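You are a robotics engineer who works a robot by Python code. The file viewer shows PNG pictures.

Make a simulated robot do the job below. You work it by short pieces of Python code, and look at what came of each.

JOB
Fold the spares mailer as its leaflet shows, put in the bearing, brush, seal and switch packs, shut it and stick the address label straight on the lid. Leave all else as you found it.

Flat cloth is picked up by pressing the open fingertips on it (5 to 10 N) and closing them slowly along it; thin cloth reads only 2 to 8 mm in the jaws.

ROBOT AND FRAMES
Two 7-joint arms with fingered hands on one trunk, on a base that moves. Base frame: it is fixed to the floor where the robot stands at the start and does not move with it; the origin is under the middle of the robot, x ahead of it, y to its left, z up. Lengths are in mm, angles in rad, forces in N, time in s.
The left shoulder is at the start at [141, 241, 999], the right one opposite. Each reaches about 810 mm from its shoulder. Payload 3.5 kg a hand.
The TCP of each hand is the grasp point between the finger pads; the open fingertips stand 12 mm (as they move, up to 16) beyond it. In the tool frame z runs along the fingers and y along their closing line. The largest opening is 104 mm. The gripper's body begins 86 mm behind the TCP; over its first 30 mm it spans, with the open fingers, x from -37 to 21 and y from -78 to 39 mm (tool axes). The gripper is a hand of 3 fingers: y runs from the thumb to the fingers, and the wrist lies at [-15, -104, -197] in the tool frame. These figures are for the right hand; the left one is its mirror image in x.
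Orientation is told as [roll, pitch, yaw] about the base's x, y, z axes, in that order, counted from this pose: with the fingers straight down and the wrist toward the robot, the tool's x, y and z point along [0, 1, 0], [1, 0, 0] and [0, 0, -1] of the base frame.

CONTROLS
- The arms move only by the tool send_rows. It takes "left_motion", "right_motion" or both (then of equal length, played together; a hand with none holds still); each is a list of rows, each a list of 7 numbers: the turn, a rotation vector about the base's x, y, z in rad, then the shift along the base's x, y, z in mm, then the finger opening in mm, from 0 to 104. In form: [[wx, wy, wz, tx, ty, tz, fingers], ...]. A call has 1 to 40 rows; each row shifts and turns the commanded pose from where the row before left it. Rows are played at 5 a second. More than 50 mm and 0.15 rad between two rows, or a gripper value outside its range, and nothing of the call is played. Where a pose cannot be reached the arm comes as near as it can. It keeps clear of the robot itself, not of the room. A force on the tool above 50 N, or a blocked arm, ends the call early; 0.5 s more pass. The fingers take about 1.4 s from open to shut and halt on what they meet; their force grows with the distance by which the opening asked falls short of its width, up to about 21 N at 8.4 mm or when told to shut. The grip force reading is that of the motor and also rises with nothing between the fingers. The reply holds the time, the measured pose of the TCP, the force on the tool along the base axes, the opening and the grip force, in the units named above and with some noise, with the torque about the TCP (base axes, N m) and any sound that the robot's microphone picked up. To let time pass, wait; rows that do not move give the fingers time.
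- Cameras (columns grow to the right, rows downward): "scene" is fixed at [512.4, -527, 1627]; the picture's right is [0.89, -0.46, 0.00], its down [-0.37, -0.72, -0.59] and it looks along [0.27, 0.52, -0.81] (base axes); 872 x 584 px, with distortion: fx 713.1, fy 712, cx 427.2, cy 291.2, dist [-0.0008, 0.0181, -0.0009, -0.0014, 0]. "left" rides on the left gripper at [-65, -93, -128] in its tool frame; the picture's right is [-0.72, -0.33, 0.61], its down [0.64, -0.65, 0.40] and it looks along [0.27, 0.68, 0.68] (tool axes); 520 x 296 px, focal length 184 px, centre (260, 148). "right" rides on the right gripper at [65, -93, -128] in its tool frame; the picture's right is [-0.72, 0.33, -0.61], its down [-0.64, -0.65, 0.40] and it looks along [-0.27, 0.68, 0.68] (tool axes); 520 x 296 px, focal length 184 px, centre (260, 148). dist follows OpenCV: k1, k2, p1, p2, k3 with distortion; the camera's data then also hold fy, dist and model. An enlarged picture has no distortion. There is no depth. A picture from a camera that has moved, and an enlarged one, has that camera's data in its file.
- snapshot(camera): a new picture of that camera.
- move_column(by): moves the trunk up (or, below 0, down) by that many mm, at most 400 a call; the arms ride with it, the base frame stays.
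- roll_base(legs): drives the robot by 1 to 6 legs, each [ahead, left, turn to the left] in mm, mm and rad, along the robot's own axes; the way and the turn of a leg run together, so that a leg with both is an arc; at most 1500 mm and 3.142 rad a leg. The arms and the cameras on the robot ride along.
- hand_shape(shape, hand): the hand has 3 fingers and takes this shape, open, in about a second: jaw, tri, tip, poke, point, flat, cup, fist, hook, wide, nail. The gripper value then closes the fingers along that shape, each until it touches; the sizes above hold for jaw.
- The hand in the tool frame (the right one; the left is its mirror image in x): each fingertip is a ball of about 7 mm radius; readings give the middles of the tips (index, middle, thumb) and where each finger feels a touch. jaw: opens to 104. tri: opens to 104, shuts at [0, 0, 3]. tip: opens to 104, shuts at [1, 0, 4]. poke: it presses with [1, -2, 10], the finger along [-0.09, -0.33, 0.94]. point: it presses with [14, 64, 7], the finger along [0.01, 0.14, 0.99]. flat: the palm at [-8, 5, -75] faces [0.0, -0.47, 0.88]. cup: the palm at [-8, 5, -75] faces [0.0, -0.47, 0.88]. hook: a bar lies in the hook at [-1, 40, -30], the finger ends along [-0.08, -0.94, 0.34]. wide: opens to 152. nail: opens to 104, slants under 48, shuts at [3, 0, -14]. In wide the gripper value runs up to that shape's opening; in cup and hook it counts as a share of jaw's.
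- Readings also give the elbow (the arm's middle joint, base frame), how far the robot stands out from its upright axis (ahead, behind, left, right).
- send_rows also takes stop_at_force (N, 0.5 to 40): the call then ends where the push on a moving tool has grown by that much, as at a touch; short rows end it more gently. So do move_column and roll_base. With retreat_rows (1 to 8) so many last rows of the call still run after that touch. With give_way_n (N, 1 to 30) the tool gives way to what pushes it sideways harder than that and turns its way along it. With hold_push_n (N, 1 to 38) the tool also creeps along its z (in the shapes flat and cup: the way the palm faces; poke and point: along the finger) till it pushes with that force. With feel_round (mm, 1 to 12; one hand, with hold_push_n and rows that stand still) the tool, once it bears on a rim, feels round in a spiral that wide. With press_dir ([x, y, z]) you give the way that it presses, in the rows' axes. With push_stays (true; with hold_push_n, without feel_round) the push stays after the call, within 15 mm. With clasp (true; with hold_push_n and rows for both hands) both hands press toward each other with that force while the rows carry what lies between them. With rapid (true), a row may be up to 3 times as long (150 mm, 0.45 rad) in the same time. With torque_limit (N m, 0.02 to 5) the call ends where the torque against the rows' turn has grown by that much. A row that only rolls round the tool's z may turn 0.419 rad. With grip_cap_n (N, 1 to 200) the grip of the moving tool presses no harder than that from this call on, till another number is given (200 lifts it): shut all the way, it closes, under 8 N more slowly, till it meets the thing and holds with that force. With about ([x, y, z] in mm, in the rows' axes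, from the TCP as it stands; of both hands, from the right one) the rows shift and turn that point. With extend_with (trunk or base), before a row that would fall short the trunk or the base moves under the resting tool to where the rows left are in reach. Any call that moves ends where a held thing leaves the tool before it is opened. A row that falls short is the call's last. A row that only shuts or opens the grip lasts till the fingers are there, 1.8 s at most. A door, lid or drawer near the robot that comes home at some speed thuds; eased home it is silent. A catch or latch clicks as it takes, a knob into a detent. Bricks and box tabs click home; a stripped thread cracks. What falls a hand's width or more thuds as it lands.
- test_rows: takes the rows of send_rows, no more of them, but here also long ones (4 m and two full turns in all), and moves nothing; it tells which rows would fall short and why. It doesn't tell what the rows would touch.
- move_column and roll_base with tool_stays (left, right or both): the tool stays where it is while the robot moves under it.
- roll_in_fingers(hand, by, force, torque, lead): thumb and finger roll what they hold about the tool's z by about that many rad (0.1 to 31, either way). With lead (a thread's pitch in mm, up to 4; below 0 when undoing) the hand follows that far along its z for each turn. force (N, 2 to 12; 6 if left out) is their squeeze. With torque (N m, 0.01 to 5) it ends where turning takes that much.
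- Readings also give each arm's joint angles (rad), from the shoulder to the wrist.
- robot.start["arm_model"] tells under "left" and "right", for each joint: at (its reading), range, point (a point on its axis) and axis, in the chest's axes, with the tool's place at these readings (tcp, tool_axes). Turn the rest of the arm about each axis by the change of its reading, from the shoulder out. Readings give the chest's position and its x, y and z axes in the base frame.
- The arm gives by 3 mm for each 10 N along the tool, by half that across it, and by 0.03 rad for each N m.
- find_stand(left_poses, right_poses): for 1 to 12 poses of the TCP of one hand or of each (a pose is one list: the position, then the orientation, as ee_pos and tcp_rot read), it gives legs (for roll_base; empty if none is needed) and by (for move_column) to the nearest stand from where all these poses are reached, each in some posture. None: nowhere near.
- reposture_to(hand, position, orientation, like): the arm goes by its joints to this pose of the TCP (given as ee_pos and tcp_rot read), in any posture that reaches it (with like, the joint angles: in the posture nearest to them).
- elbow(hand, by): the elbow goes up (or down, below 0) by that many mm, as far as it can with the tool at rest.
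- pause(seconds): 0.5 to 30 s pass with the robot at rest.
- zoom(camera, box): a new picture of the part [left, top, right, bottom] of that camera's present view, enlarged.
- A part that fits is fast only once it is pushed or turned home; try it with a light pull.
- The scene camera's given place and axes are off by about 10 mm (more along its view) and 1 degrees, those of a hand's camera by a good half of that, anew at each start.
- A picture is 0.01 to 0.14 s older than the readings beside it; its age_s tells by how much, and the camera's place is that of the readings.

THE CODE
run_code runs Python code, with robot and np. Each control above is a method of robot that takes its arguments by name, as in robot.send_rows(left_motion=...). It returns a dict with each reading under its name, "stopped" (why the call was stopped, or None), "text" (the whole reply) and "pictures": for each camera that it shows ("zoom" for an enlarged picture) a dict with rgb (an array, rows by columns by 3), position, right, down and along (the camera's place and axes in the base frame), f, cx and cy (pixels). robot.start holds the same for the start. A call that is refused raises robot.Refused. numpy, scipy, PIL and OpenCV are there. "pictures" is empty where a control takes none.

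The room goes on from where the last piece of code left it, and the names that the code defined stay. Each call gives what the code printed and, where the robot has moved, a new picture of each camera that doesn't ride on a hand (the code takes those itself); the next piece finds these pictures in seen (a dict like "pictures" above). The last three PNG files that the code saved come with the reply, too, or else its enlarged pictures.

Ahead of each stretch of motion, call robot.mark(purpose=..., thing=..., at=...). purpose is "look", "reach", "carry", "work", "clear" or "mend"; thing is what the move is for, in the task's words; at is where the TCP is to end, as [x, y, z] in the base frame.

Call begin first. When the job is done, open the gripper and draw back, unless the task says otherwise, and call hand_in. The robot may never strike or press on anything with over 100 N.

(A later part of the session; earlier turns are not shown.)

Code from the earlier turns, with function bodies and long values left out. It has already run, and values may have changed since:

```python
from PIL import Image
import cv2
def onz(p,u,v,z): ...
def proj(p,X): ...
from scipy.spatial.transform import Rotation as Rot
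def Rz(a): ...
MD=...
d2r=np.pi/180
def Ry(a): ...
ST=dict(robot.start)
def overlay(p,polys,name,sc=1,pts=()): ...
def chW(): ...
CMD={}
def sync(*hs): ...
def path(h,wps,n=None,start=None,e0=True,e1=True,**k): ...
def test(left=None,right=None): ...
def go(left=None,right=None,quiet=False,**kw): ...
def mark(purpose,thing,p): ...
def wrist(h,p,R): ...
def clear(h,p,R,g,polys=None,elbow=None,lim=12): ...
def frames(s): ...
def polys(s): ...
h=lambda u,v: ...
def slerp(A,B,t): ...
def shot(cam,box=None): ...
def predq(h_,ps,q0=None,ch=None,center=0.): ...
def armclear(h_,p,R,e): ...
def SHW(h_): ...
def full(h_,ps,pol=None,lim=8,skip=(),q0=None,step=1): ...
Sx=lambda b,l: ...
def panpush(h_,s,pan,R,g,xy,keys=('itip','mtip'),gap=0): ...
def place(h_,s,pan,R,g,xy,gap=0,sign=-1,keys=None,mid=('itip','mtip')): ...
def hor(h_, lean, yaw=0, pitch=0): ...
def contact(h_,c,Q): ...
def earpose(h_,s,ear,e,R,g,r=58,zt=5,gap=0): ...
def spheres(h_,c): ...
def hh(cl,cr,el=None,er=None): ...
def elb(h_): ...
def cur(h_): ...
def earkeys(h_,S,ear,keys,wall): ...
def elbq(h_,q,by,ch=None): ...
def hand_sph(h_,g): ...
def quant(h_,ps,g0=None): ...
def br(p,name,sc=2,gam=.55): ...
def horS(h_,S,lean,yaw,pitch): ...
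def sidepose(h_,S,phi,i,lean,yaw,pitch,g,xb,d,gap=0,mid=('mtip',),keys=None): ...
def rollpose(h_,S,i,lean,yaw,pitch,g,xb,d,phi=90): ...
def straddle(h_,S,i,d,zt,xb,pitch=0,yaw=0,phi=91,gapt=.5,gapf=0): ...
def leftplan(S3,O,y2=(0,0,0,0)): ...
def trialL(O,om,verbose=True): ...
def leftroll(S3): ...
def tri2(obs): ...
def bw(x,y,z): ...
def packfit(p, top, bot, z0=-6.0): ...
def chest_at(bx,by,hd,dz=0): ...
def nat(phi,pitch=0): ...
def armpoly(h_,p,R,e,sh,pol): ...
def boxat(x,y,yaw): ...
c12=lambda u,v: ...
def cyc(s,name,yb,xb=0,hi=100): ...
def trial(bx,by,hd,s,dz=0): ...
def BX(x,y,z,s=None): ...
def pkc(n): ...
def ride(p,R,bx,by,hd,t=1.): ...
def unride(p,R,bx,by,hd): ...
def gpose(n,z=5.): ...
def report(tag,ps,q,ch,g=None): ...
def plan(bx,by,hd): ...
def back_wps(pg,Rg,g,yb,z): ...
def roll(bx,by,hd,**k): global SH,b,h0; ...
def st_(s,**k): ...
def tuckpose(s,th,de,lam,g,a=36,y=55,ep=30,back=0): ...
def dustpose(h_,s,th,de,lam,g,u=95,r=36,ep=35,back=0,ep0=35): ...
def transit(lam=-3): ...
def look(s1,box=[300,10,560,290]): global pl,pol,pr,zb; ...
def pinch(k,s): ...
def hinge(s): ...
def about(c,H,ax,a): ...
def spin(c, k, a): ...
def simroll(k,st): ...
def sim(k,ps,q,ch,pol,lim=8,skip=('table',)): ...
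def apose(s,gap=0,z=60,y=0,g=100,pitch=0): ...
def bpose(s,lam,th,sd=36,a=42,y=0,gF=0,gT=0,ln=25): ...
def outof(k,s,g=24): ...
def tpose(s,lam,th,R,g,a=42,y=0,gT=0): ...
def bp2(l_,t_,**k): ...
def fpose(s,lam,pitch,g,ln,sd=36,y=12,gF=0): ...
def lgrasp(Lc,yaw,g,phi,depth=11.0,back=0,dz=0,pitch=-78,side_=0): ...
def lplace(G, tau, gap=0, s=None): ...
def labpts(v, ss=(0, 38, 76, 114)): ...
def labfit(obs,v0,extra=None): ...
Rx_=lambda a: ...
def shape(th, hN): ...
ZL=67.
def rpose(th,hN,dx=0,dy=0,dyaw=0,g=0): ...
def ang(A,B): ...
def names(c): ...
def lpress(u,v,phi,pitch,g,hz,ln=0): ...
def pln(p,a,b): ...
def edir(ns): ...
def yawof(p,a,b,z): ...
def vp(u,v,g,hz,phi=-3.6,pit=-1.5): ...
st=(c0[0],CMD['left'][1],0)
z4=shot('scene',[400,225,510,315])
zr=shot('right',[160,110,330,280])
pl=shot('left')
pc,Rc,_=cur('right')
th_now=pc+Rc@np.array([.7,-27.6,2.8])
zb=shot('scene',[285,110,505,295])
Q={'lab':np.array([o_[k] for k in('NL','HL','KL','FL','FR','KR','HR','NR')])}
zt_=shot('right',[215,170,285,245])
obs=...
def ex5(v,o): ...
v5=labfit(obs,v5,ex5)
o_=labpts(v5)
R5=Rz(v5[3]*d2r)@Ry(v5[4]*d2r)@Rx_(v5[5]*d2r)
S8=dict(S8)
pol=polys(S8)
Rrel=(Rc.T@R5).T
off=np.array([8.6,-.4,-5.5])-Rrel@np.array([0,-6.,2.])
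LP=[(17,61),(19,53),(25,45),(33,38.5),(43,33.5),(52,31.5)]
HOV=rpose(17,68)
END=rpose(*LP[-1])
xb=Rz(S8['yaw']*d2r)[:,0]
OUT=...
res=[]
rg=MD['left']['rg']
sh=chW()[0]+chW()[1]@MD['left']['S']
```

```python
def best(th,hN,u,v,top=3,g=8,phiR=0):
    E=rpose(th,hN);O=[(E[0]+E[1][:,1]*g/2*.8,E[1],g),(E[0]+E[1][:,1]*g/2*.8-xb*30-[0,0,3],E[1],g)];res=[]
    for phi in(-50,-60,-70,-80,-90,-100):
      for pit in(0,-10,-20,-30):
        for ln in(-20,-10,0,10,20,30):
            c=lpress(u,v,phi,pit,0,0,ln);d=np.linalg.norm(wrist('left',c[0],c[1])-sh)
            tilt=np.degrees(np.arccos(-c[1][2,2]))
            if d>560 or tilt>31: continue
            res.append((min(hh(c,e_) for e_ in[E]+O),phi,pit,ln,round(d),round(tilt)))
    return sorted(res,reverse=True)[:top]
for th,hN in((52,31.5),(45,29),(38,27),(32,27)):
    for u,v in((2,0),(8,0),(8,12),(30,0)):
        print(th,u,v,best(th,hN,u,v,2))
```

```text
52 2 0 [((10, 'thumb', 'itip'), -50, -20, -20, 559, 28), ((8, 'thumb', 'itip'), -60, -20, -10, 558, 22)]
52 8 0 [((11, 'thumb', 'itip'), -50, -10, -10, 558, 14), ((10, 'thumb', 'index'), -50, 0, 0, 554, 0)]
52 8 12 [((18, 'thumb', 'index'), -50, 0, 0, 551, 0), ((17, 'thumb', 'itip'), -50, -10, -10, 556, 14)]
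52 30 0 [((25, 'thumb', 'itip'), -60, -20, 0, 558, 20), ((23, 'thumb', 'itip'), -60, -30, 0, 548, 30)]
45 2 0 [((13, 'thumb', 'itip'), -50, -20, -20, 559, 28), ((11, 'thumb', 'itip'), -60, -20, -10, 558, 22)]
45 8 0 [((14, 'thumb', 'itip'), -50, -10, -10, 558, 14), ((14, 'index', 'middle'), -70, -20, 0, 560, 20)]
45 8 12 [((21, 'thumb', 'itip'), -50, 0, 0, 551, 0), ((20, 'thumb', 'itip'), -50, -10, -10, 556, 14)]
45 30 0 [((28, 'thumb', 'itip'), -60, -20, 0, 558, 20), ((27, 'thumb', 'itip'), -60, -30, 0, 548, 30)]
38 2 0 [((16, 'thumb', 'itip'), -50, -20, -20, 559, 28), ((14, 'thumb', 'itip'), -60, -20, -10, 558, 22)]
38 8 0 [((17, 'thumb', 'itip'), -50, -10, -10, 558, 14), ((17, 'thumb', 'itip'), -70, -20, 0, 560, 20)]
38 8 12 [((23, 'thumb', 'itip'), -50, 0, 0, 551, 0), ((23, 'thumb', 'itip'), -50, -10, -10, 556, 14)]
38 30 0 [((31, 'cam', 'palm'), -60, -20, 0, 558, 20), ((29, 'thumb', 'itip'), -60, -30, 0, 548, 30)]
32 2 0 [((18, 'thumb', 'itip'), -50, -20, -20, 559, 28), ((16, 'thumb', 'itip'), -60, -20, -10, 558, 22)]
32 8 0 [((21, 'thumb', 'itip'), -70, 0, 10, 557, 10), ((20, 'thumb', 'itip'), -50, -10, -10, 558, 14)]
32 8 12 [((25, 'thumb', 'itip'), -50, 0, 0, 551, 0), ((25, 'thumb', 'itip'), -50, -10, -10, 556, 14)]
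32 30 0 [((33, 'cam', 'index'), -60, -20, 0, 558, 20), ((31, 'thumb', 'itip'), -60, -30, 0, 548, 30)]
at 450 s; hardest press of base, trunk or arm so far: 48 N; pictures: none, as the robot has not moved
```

```python
LP=[(17,61),(19,53),(24,45),(30,38.5),(36,32.5),(42,28)];END=rpose(*LP[-1])
def lv(u,v,hz,g=0,phi=-55,pit=-4): return (BX(u,-19+v,ZL+u*.026-.6+11+hz,S8),nat(phi,pit),g)
LH=lv(14,66,48);HOLD=lv(7,5,0)
sync('left');c0=cur('left');CMD['left']=(CMD['left'][0],CMD['left'][1],0)
p0,R0_,_=CMD['right']
pR=path('right',[(p0+[2,2,5],slerp(R0_,HOV[1],.6),0,8),(np.array([28,-255,158.]),HOV[1],0),(HOV[0]+[-8,-18,15],HOV[1],0),HOV],v=20)
pL=path('left',[(CMD['left'][0]+[-4,4,18],slerp(CMD['left'][1],LH[1],.15),0),LH],n=10);pL=pL+[pL[-1]]*(len(pR)-len(pL))
oR=sim('right',pR,None,chW(),pol);oL=sim('left',pL,None,chW(),pol)
hc=min(hh(a,b,x[1],y[1]) for a,b,x,y in zip(pL,pR,oL,oR));print(hc)
lay=path('right',[rpose(*x) for x in LP],start=HOV,v=5,w=.05);o2=sim('right',lay,oR[-1][0],chW(),pol)
tk=path('left',[lv(12,30,36),lv(7,6,14)],start=LH,n=len(lay));o3=sim('left',tk+[HOLD],oL[-1][0],chW(),pol)
print([hh(a,b,x[1],y[1]) for a,b,x,y in zip(tk,lay,o3,o2)][::2],hh(HOLD,END),hh(HOLD,(END[0]+END[1][:,1]*3,END[1],8)))
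def faredge(c):
    Rl=c[1]@Rrel.T;th=np.degrees(-np.arcsin(Rl[2,0]));N=c[0]-Rl@off-c[1][:,1]*c[2]/2;a,ex,hf=shape(th,300);return (N+ex*xb+[0,0,hf-300]).round().tolist()
print([faredge(c) for c in pR])
t_=test(left=pL+tk,right=pR+lay);print(t_[:60],len(pR))
```

```text
right 15 dsh 312 466 margin 0.3 q6max -1.16 end [1.3, 0.2, -1.7, 1.5, -0.9, -1.5, 1.9] [-231.0, -422.0, 173.0]
left 15 dsh 542 558 margin 0.59 q6max -0.44 end [1.8, 0.3, -1.7, 1.0, 2.0, -0.8, -0.4] [-168.0, 154.0, 337.0]
     0 [ 164. -171.   83.] 0 [(2, 'ttip', 'lid'), (7, 'itip', 'lid'), (7, 'mtip', 'back')]
(49, 'index', 'itip')
right 13 dsh 435 470 margin 0.47 q6max -1.45 end [1.3, 0.2, -1.6, 1.7, -0.5, -1.5, 1.7] [-230.0, -436.0, 180.0]
left 14 dsh 542 551 margin 0.55 q6max -0.7 end [1.8, 0.2, -1.8, 0.9, 1.9, -0.7, -0.3] [-164.0, 107.0, 313.0]
     13 [ 112. -165.   78.] 0 [(0, 'mtip', 'lid'), (0, 'ttip', 'lid'), (1, 'itip', 'lid')]
[(47, 'index', 'itip'), (41, 'index', 'itip'), (38, 'itip', 'itip'), (35, 'itip', 'itip'), (32, 'itip', 'itip'), (26, 'thumb', 'itip'), (20, 'thumb', 'itip')] (18, 'thumb', 'itip') (12, 'thumb', 'itip')
[[60.0, -350.0, 73.0], [67.0, -349.0, 85.0], [72.0, -347.0, 95.0], [77.0, -345.0, 101.0], [83.0, -335.0, 103.0], [92.0, -318.0, 104.0], [102.0, -297.0, 105.0], [112.0, -276.0, 106.0], [121.0, -257.0, 106.0], [129.0, -240.0, 105.0], [137.0, -223.0, 103.0], [145.0, -207.0, 100.0], [153.0, -191.0, 97.0], [159.0, -178.0, 88.0], [162.0, -171.0, 81.0]]
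every row is in reach
left fingertips at the last pose, as n 15
at 450 s; hardest press of base, trunk or arm so far: 48 N; pictures: scene
```

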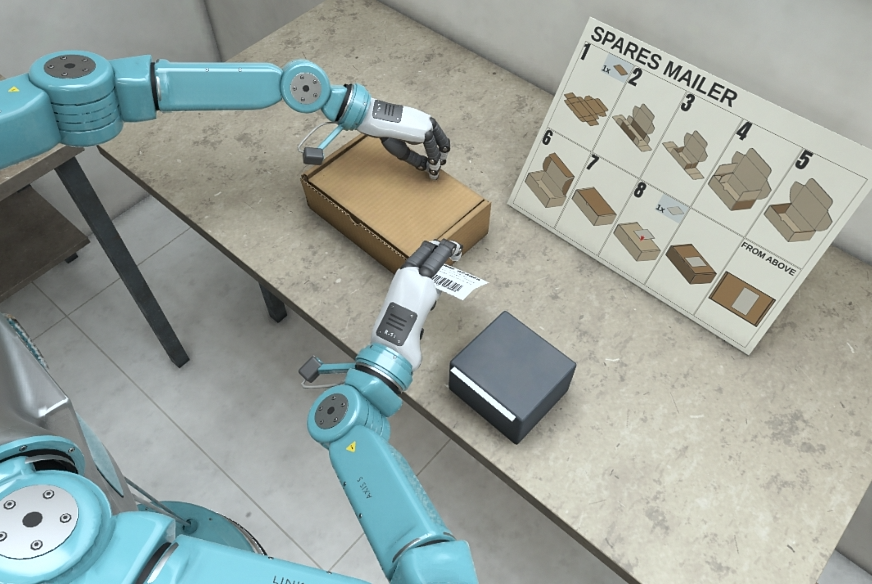

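```python
mark('mend','address label',HOV[0])
r=go(left=pL[:5],right=pR[:5],grip_cap_n=3)
if not r['stopped'] and r['right_width']<12:
    dl=cur('left')[0]-CMD['left'][0];print('left offset',dl.round(1))
    CMD['left']=(CMD['left'][0]+dl*[0,0,1],CMD['left'][1],0)
    r=go(left=pL[5:],right=pR[5:])
z3=shot('scene',[335,125,465,245]);Image.fromarray(z3['rgb']).save('a.png')
pl=shot('left');Image.fromarray(cv2.resize(np.ascontiguousarray(pl['rgb']),None,fx=2,fy=2,interpolation=cv2.INTER_CUBIC)).save('b.png')
zr3=shot('right',[165,145,290,270]);Image.fromarray(cv2.resize(np.ascontiguousarray(zr3['rgb']),None,fx=2,fy=2,interpolation=cv2.INTER_CUBIC)).save('c.png')
```

```text
t=451.9 stopped=None
 left: p=[ 148.7 -151.8  111.4] err=[-0.4 -0.5 -1.3] aerr=0.6 F=[-0.4 -0.7  0.1] T=[0.028, -0.011, 0.0] w=0.2 g=3.3 elb=[-165.  132.  306.] q=[1.73, 0.23, -1.67, 0.87, 1.92, -0.58, -0.46]
 right: p=[  -6.1 -330.8  161.1] err=[1.4 1.2 1.3] aerr=0.2 F=[-0.4 -0.3  0.2] T=[-0.017, -0.015, 0.01] w=30.2 g=3.3 elb=[-305. -595.  223.] q=[1.31, 0.86, -1.79, 2.12, -0.98, -1.46, 1.93]
  right_touch: [-, -, [1.6, -12.8, 1.6]]
  left joints allow a turn about the tool's z of: [0.349, 0.0]
  right joints allow a turn about the tool's z of: [2.967, -1.92]
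  hardest press of base, trunk or arm so far: 48 N
  stops so far: 1
at 453 s; hardest press of base, trunk or arm so far: 48 N; pictures: scene, a.png, b.png, c.png
```

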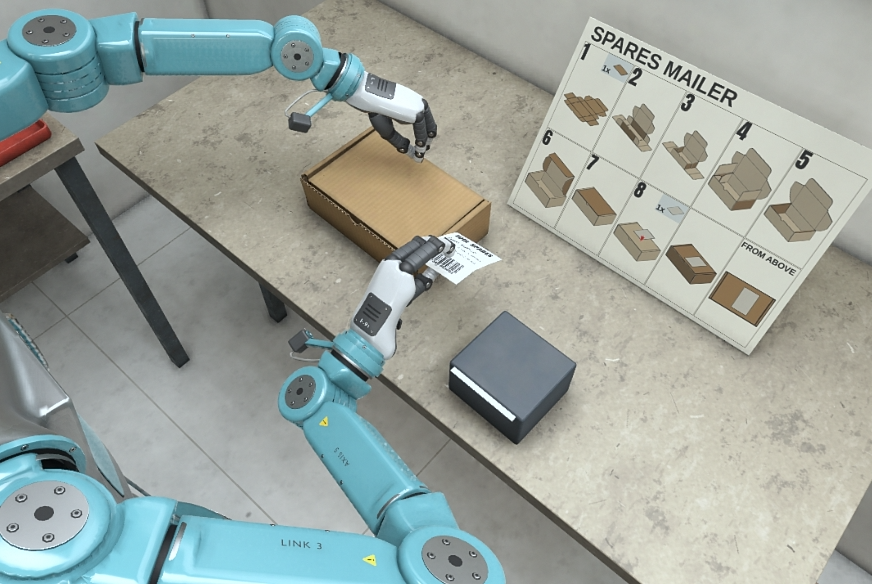

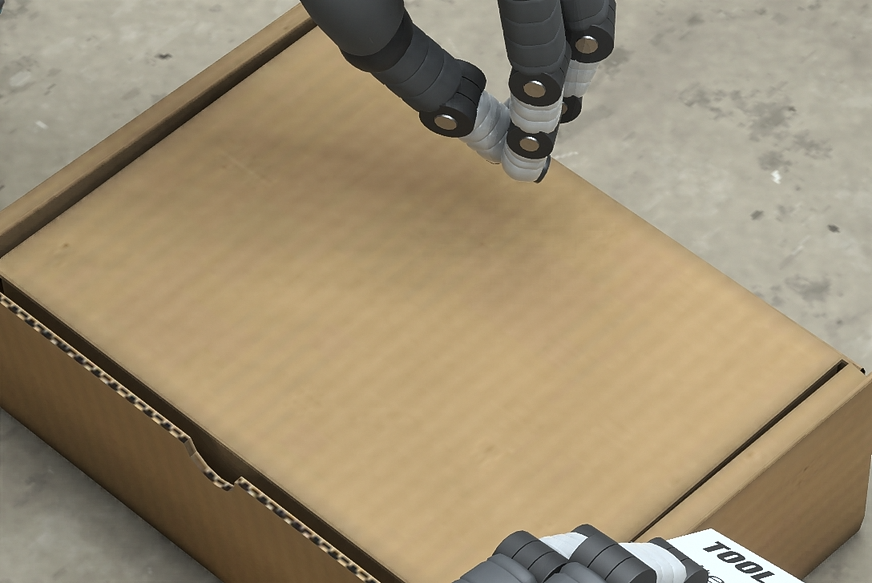

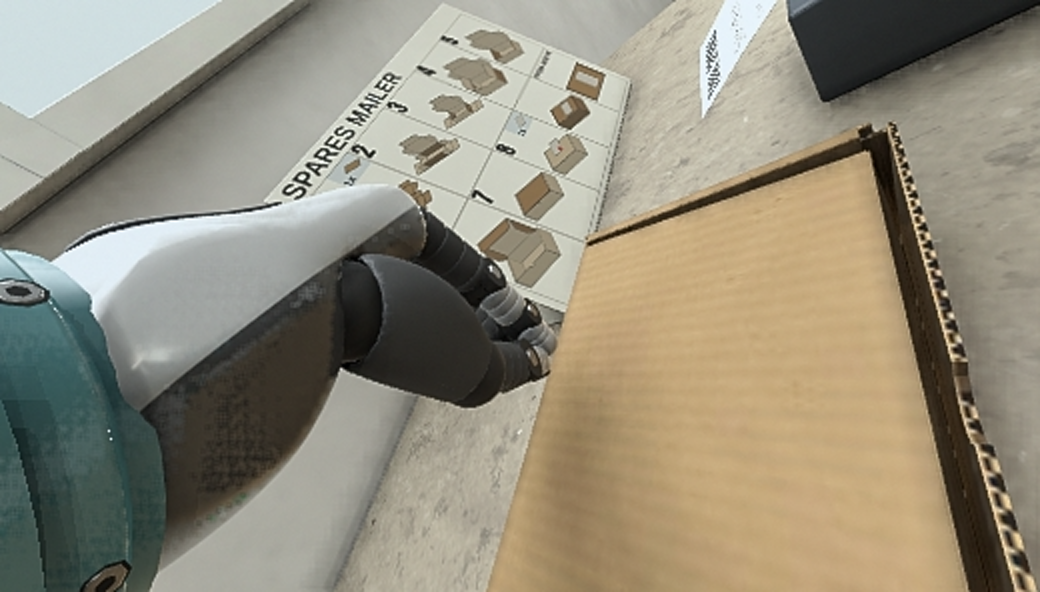

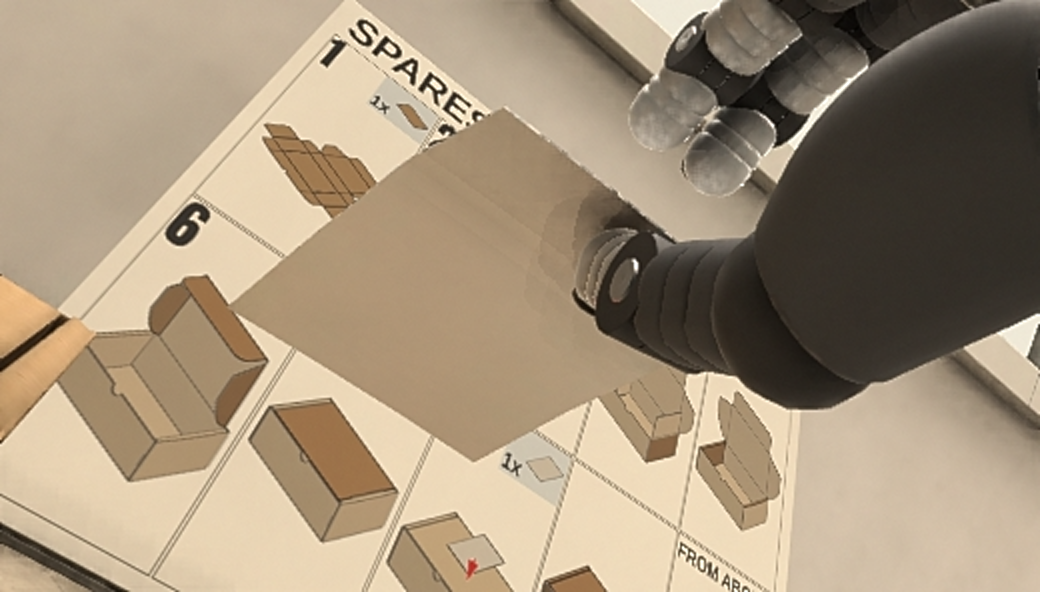

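```python
dl=cur('left')[0]-CMD['left'][0];print('left offset',dl.round(1))
pR2=path('right',[(np.array([28,-255,163.]),HOV[1],0),(HOV[0]+[-8,-18,17],HOV[1],0),HOV],v=18)
pL2=path('left',[LH],n=len(pR2))
mark('mend','address label',HOV[0])
r=go(left=pL2,right=pR2,grip_cap_n=8)
z3=shot('scene',[335,125,465,245]);Image.fromarray(z3['rgb']).save('a.png')
pl=shot('left');Image.fromarray(cv2.resize(np.ascontiguousarray(pl['rgb']),None,fx=2,fy=2,interpolation=cv2.INTER_CUBIC)).save('b.png')
zr3=shot('right',[165,145,290,270]);Image.fromarray(cv2.resize(np.ascontiguousarray(zr3['rgb']),None,fx=2,fy=2,interpolation=cv2.INTER_CUBIC)).save('c.png')
```

```text
left offset [-0.4 -0.5 -1.3]
t=456.1 stopped=None
 left: p=[ 120.7 -103.2  122.1] err=[-0.   0.7 -3.7] aerr=0.5 F=[0.2 0.2 0.2] T=[0.017, 0.015, 0.01] w=0.2 g=8.0 elb=[-168.  153.  340.] q=[1.84, 0.31, -1.76, 0.96, 1.96, -0.79, -0.39]
 right: p=[  69.7 -167.8  133.9] err=[1.1 0.8 0.4] aerr=0.2 F=[ 0.3 -0.   0.2] T=[0.004, 0.009, -0.02] w=8.1 g=8.0 elb=[-235. -421.  173.] q=[1.27, 0.2, -1.72, 1.49, -0.91, -1.53, 1.88]
  right_touch: [[6.2, 2.4, 1.4], [-11.4, 2.7, 1.9], [0.6, 2.1, 2.6]]
  left joints allow a turn about the tool's z of: [0.349, -1.92]
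  right joints allow a turn about the tool's z of: [1.92, -2.443]
  hardest press of base, trunk or arm so far: 48 N
  stops so far: 1
at 456 s; hardest press of base, trunk or arm so far: 48 N; pictures: scene, a.png, b.png, c.png
```

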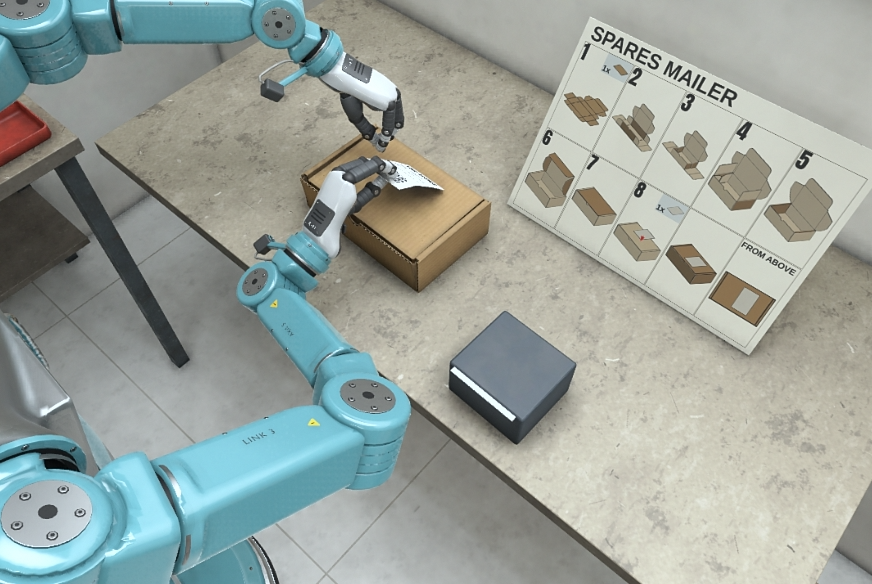

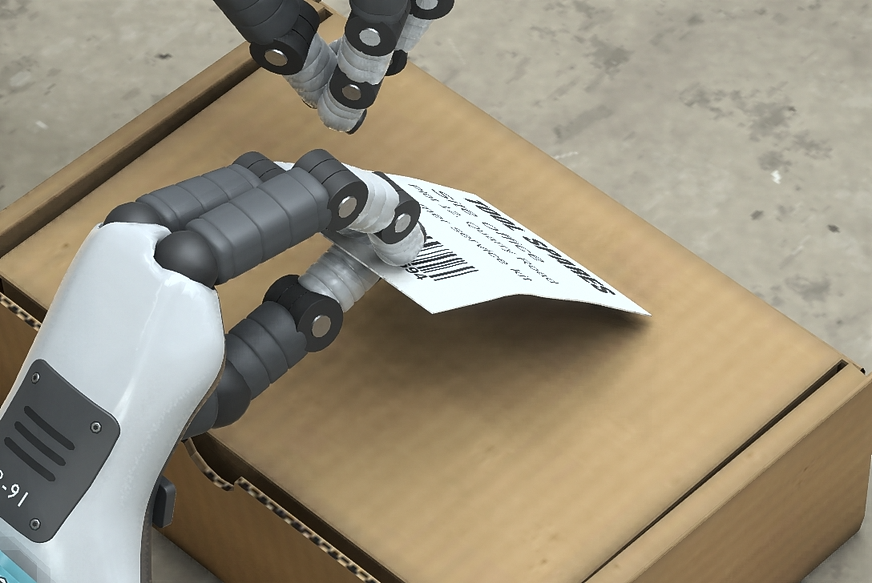

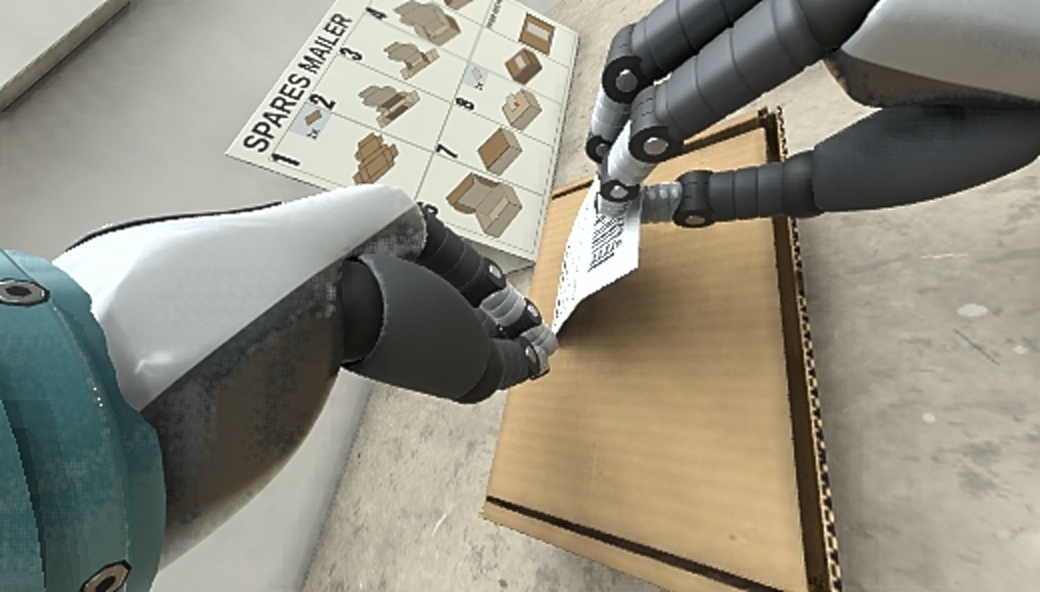

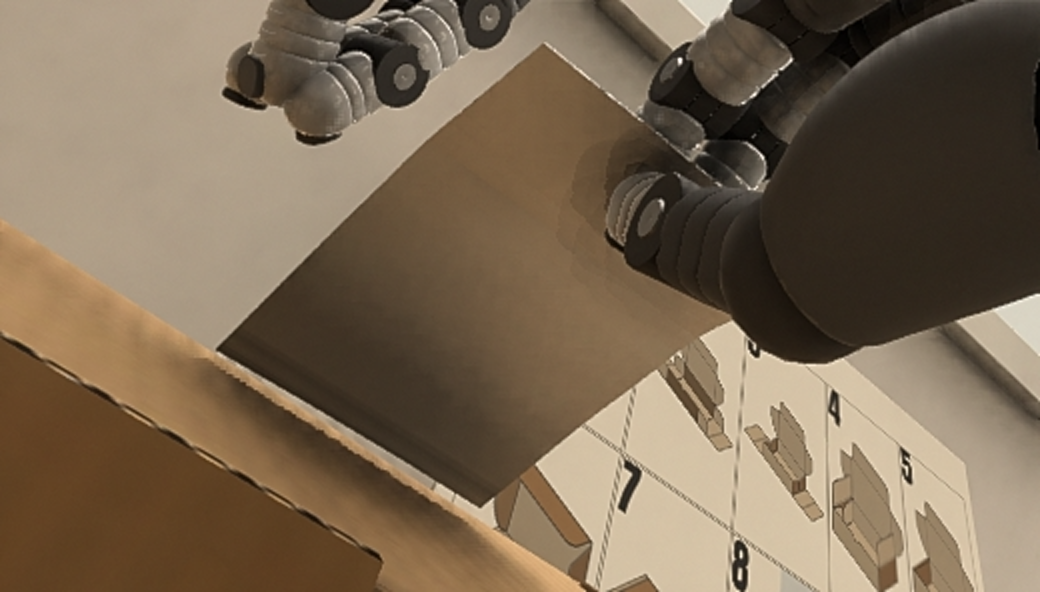

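```python
za=shot('scene',[375,145,455,210]);Image.fromarray(za['rgb']).save('a.png')
zl=shot('left',[255,50,355,180]);Image.fromarray(cv2.resize(np.ascontiguousarray(zl['rgb']),None,fx=2,fy=2,interpolation=cv2.INTER_CUBIC)).save('b.png')
obs=[(z3,'FL',(474,194),.7),(z3,'FR',(651,315),1),(z3,'NR',(432,314),1),(z3,'HR',(520,294),.3),(pl,'NL',h(638,267),.7),(pl,'HL',h(580,302),.2),(zr3,'FL',h(216,349),.5),(zr3,'FR',h(481,507),.5),(zr3,'NL',h(544,43),.5)]
v1=labfit(obs,np.array([62,-168,135,-2,22,0,12,7.]));o_=labpts(v1);Bi=np.linalg.inv(frames(S8)['base'])
print({k:(Bi@np.r_[x,1])[:3].round(1).tolist() for k,x in o_.items()})
print('far',edir([pln(z3,(474,194),(651,315)),pln(zr3,h(216,349),h(481,507))]),'lid',edir([pln(z3,(415,65),(840,360)),pln(zr3,h(0,218),h(590,590))]))
print('near',edir([pln(z3,(432,314),(330,236)),pln(zr3,h(544,43),h(716,184))]))
print(yawof(z3,(415,65),(840,360),68),yawof(z3,(0,268),(370,568),65),yawof(z3,(840,362),(578,582),67))
Q={'lab':np.array([o_[k] for k in('NL','HL','KL','FL','FR','KR','HR','NR')]),'lid':pol['lid'],'front':pol['front']}
overlay(z3,Q,'c.png')
```

```text
[  61.6 -165.9  140.6   -2.5   26.9   -0.6   12.5    7.1] [0.2 0.2 0.1 0.1 0.5 0.1 0.2 0.6 0.5]
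{'NL': [-42.8, 20.8, 144.4], 'NR': [-43.2, -54.6, 145.1], 'HL': [-8.9, 20.4, 127.2], 'HR': [-9.3, -54.9, 127.9], 'KL': [20.4, 20.1, 103.1], 'KR': [20.0, -55.3, 103.8], 'FL': [46.6, 19.7, 75.5], 'FR': [46.2, -55.7, 76.2]}
far yaw -2.5 roll -1.0 lid yaw -2.6 roll 0.3
near yaw -4.1 roll -0.2
-2.8 -3.8 -1.6
at 456 s; hardest press of base, trunk or arm so far: 48 N; pictures: a.png, b.png, c.png
```

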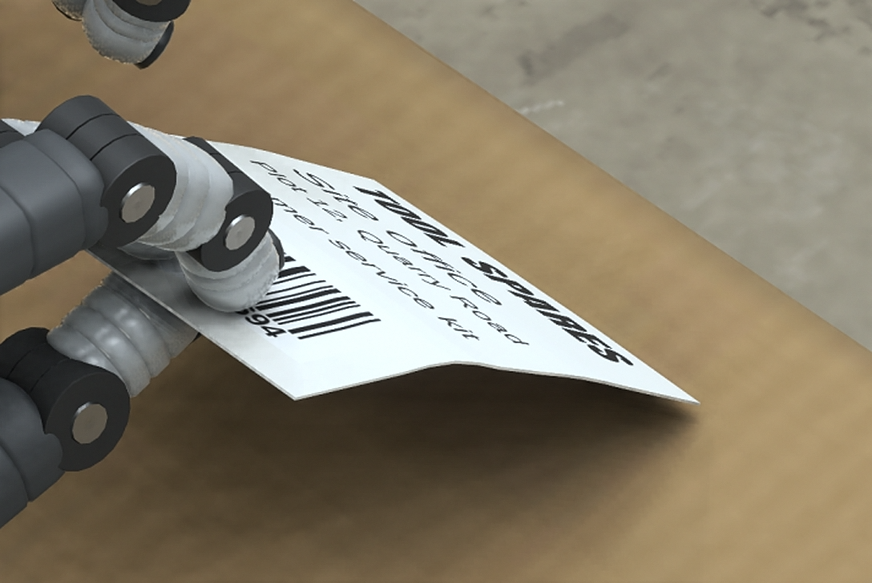

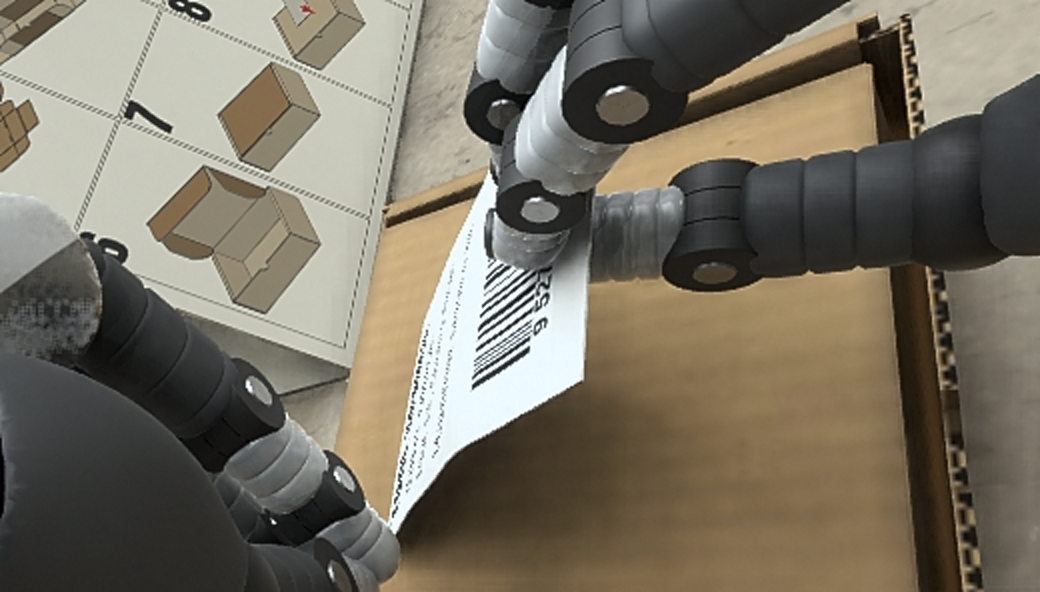

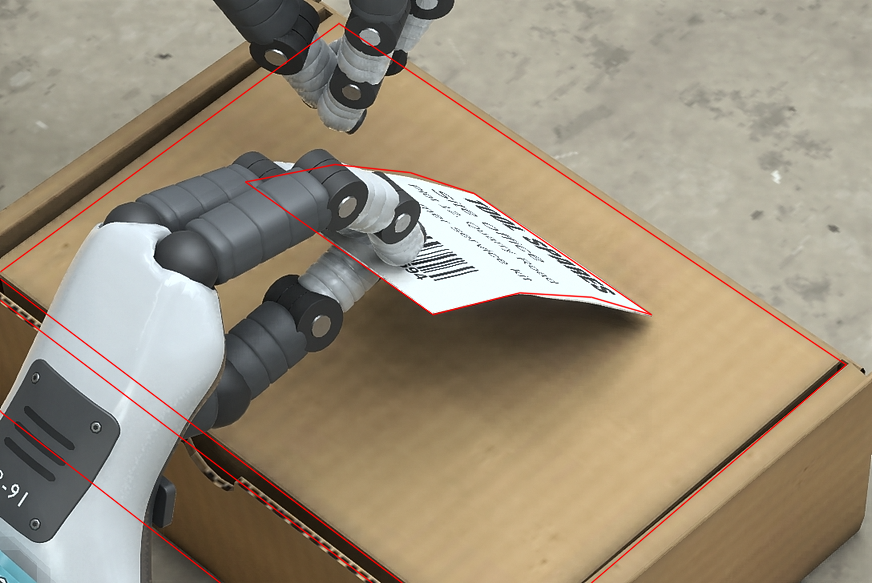

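```python
S8['yaw']=-2.2;pol=polys(S8);xb=Rz(S8['yaw']*d2r)[:,0]
pn,Rn,_=CMD['right'];Rlab=Rz(-2.4*d2r)@Ry(26.9*d2r)@Rx_(-.8*d2r)
Rrel=Rlab.T@Rn;off=Rlab.T@(pn-np.array([61.6,-165.9,140.6]));print(off.round(1))
KH=9700.
LP=[(24,73),(24,63),(26,53),(31,44),(38,37),(44,33),(50,31.5)]
for th,hN in[(26.9,73.6)]+LP:
    c=rpose(th,hN);a,ex,hf=shape(th,hN);print(th,hN,a.round(),round(ex,1),round(hf),c[0].round(1),round(np.degrees(np.arcsin(-c[1][2,2]))))
lay=path('right',[rpose(*x) for x in LP],v=6,w=.06);END=lay[-1]
o2=sim('right',lay,None,chW(),pol,lim=10)
CMD['left']=(cur('left')[0],CMD['left'][1],0)
HOLD=lv(7,5,0);tk=path('left',[lv(12,38,38),lv(7,6,14)],n=len(lay));o3=sim('left',tk+[HOLD],None,chW(),pol)
print([hh(a,b,x[1],y[1]) for a,b,x,y in zip(tk,lay,o3,o2)][::2],hh(HOLD,END),hh(HOLD,(END[0]+END[1][:,1]*3,END[1],8)))
for d in(0,15,30): print(d,clear('right',END[0]+END[1][:,1]*3-xb*d,END[1],8,pol,None,14))
print(test(left=tk,right=lay)[:50],len(lay),len(tk))
```

```text
[ 9.6 -2.4 -3.1]
26.9 73.6 [40. 43.] 90.9 6 [  77.7 -170.7  133.5] 15
24 73 [37. 41.] 93.7 10 [  75.2 -170.6  133.3] 12
24 63 [37. 40.] 94.0 0 [  74.9 -170.6  123.3] 12
26 53 [30. 28.] 100.9 0 [  67.8 -170.3  113. ] 14
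31 44 [23. 15.] 104.3 0 [  63.7 -170.2  103.4] 19
38 37 [18.  3.] 104.1 0 [  63.  -170.1   95.7] 26
44 33 [10.  0.] 102.8 0 [  63.4 -170.2   91.1] 32
50 31.5 [4. 0.] 100.4 0 [  64.9 -170.2   89.2] 38
right 14 dsh 439 484 margin 0.46 q6max -1.45 end [1.3, 0.2, -1.6, 1.6, -0.5, -1.5, 1.7] [-231.0, -435.0, 176.0]
     11 [  64. -170.   91.] 0 [(10, 'ttip', 'lid')]
     12 [  64. -170.   89.] 0 [(9, 'ttip', 'lid')]
     13 [  65. -170.   89.] 0 [(8, 'ttip', 'lid')]
left 15 dsh 541 550 margin 0.56 q6max -0.69 end [1.8, 0.2, -1.8, 0.9, 1.9, -0.7, -0.3] [-163.0, 107.0, 315.0]
     14 [ 112. -165.   78.] 0 [(0, 'mtip', 'lid'), (0, 'ttip', 'lid'), (1, 'itip', 'lid')]
[(45, 'index', 'itip'), (37, 'index', 'itip'), (35, 'index', 'itip'), (35, 'itip', 'itip'), (32, 'itip', 'itip'), (28, 'ttip', 'itip'), (21, 'thumb', 'itip')] (17, 'thumb', 'itip') (12, 'thumb', 'itip')
0 [(8, 'ttip', 'lid'), (13, 'thumb', 'lid')]
15 [(8, 'ttip', 'lid'), (11, 'thumb', 'front'), (14, 'thumb', 'lid'), (14, 'thumb', 'tuck')]
30 [(8, 'ttip', 'front'), (8, 'ttip', 'lid'), (8, 'ttip', 'tuck'), (11, 'thumb', 'front')]
every row is in reach
left fingertips at the last  14 14
at 456 s; hardest press of base, trunk or arm so far: 48 N; pictures: scene
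```

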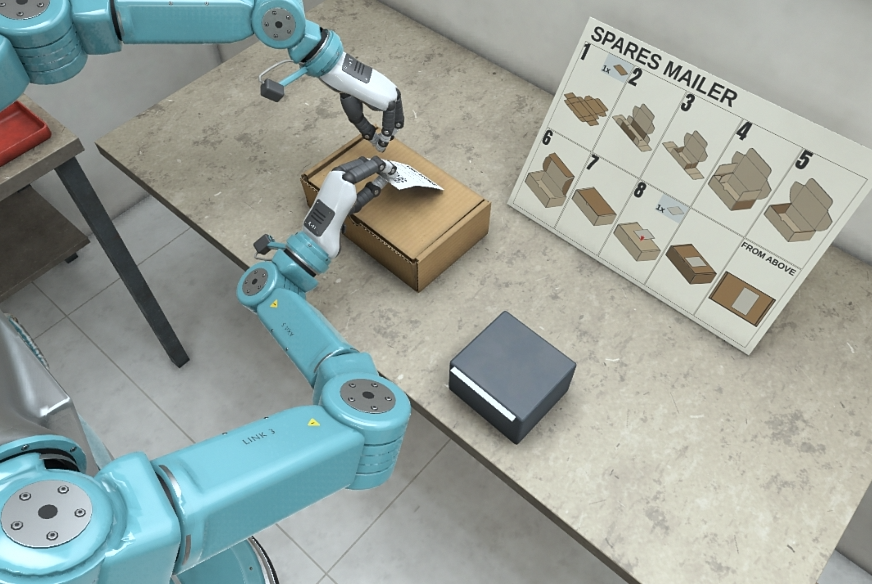

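```python
mark('mend','address label',END[0])
r=go(left=tk,right=lay)
z3=shot('scene',[340,135,460,240]);Image.fromarray(z3['rgb']).save('a.png')
pl=shot('left');Image.fromarray(cv2.resize(np.ascontiguousarray(pl['rgb']),None,fx=2,fy=2,interpolation=cv2.INTER_CUBIC)).save('b.png')
za=shot('scene',[385,160,460,220]);Image.fromarray(za['rgb']).save('c.png')
```

```text
t=460.1 stopped=None
 left: p=[ 110.9 -162.6   91.8] err=[-0.8  1.1  0.2] aerr=0.5 F=[ 0.3 -0.3 -0.5] T=[-0.017, -0.015, -0.02] w=0.2 g=8.1 elb=[-164.  108.  320.] q=[1.79, 0.17, -1.78, 0.89, 1.89, -0.72, -0.29]
 right: p=[  65.1 -169.2   90.7] err=[0.3 1.  1.5] aerr=0.1 F=[ 0.6  0.4 -0.3] T=[-0.013, -0.006, -0.01] w=3.0 g=7.8 elb=[-232. -436.  173.] q=[1.25, 0.24, -1.59, 1.62, -0.52, -1.44, 1.68]
  right_touch: [[6.4, 2.7, 1.8], [-11.8, 1.7, 2.3], [1.1, 2.8, 2.5]]
  left joints allow a turn about the tool's z of: [0.349, -1.745]
  right joints allow a turn about the tool's z of: [1.92, -1.92]
  hardest press of base, trunk or arm so far: 48 N
  stops so far: 1
at 460 s; hardest press of base, trunk or arm so far: 48 N; pictures: scene, a.png, b.png, c.png
```

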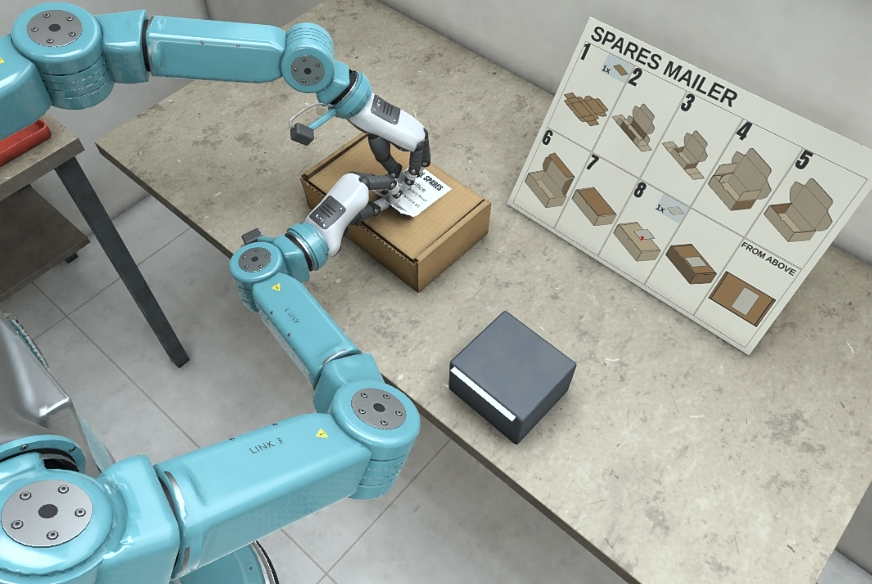

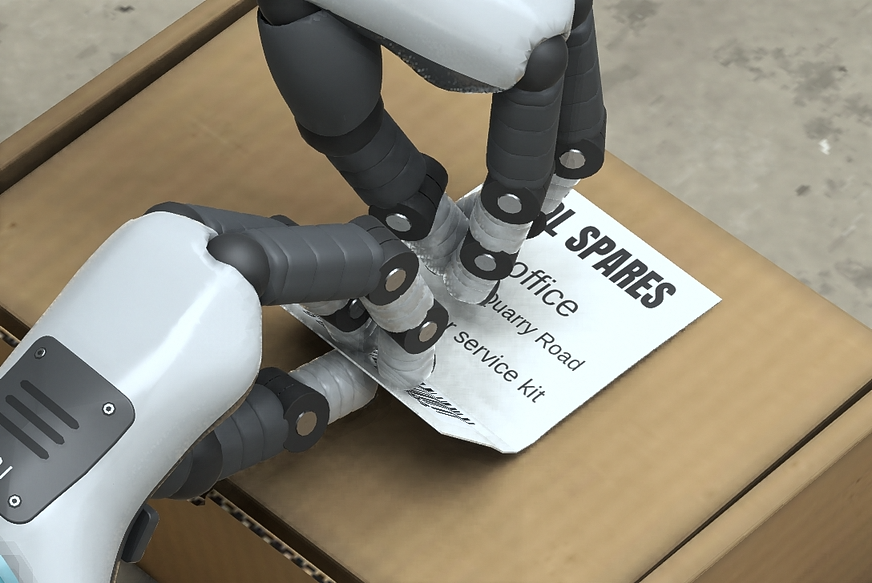

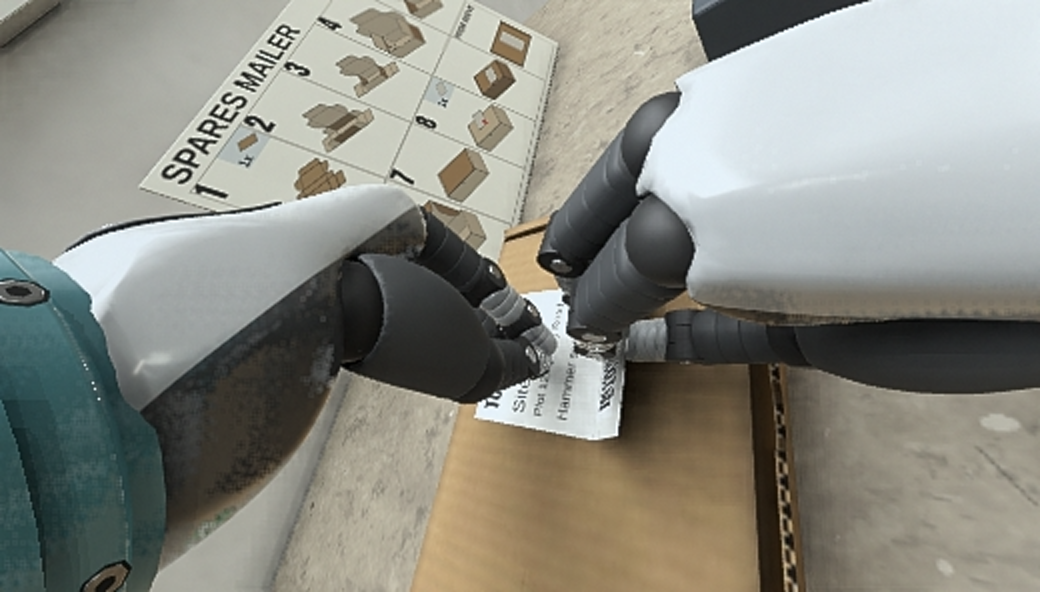

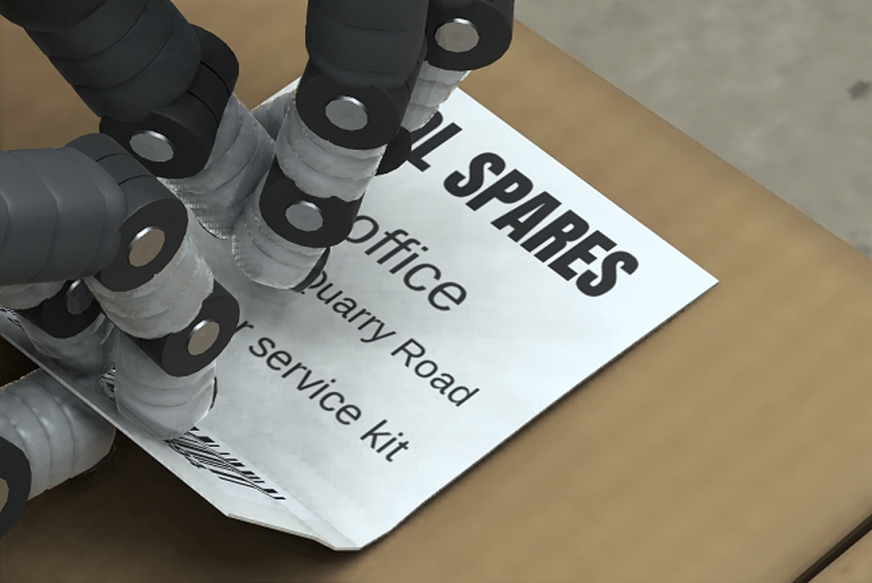

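```python
zz=70
print('far',yawof(za,(719,281),(459,87),zz),'lid back',yawof(za,(871,262),(516,18),zz),yawof(z3,(871,329),(607,152),zz),'side',yawof(za,(719,281),(395,527),zz),'lid side',yawof(z3,(871,381),(643,580),67),'lid front',yawof(z3,(0,308),(330,578),65))
print('left cam: side',yawof(pl,h(475,417),h(590,439),zz),'lid back',yawof(pl,h(412,590),h(503,245),zz),'lid front',yawof(pl,h(758,590),h(750,370),65))
Bi=np.linalg.inv(frames(S8)['base']);print((Bi@np.r_[onz(za,719,281,70.5),1])[:2].round(1),(Bi@np.r_[onz(za,690,135,68),1])[:2].round(1),(Bi@np.r_[onz(pl,*h(475,417),70.5),1])[:2].round(1))
print(r['left_fingertips'],r['right_fingertips'])
```

```text
far -4.6 lid back -2.6 -1.9 side -3.3 lid side -0.5 lid front -4.0
left cam: side -4.3 lid back -1.7 lid front -2.8
[ 56.1 -61.2] [ 77.4 -35.7] [59.8 10.9]
[[-6.5, 5.2, 3.9], [11.0, 2.2, 2.2], [1.0, -1.4, 2.5]] [[6.5, 7.0, 2.7], [-11.0, 8.1, 3.9], [1.2, -5.1, 1.1]]
at 460 s; hardest press of base, trunk or arm so far: 48 N; pictures: none, as the robot has not moved
```

```python
p0,R0_,_=CMD['right']
pr_=path('right',[(p0,Rz(2.1*d2r)@R0_,0)],n=3);pl_=path('left',[lv(7,5,7)],n=3)
mark('work','address label',p0)
r=go(left=pl_,right=pr_,grip_cap_n=8)
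z3=shot('scene',[340,135,460,240]);Image.fromarray(z3['rgb']).save('a.png')
pl=shot('left');Image.fromarray(cv2.resize(np.ascontiguousarray(pl['rgb']),None,fx=2,fy=2,interpolation=cv2.INTER_CUBIC)).save('b.png')
za=shot('scene',[385,160,460,220]);Image.fromarray(za['rgb']).save('c.png')
```

```text
t=461.2 stopped=None
 left: p=[ 111.6 -162.9   86.2] err=[-0.   1.7  1.6] aerr=0.5 F=[ 0.5 -0.2 -0.3] T=[0.002, -0.022, -0.01] w=0.2 g=7.4 elb=[-163.  105.  317.] q=[1.77, 0.15, -1.77, 0.87, 1.89, -0.72, -0.3]
 right: p=[  66.8 -170.2   89.9] err=[1.9 0.  0.7] aerr=0.2 F=[ 0.3 -1.5 -0.7] T=[-0.03, -0.021, -0.03] w=3.4 g=7.8 elb=[-231. -441.  176.] q=[1.27, 0.27, -1.61, 1.65, -0.51, -1.41, 1.7]
  right_touch: [[6.6, 2.7, 2.9], [-11.9, 1.8, 2.8], [1.2, 1.8, 1.8]]
  left joints allow a turn about the tool's z of: [0.349, -1.571]
  right joints allow a turn about the tool's z of: [1.92, -1.92]
  hardest press of base, trunk or arm so far: 48 N
  stops so far: 1
at 461 s; hardest press of base, trunk or arm so far: 48 N; pictures: scene, a.png, b.png, c.png
```

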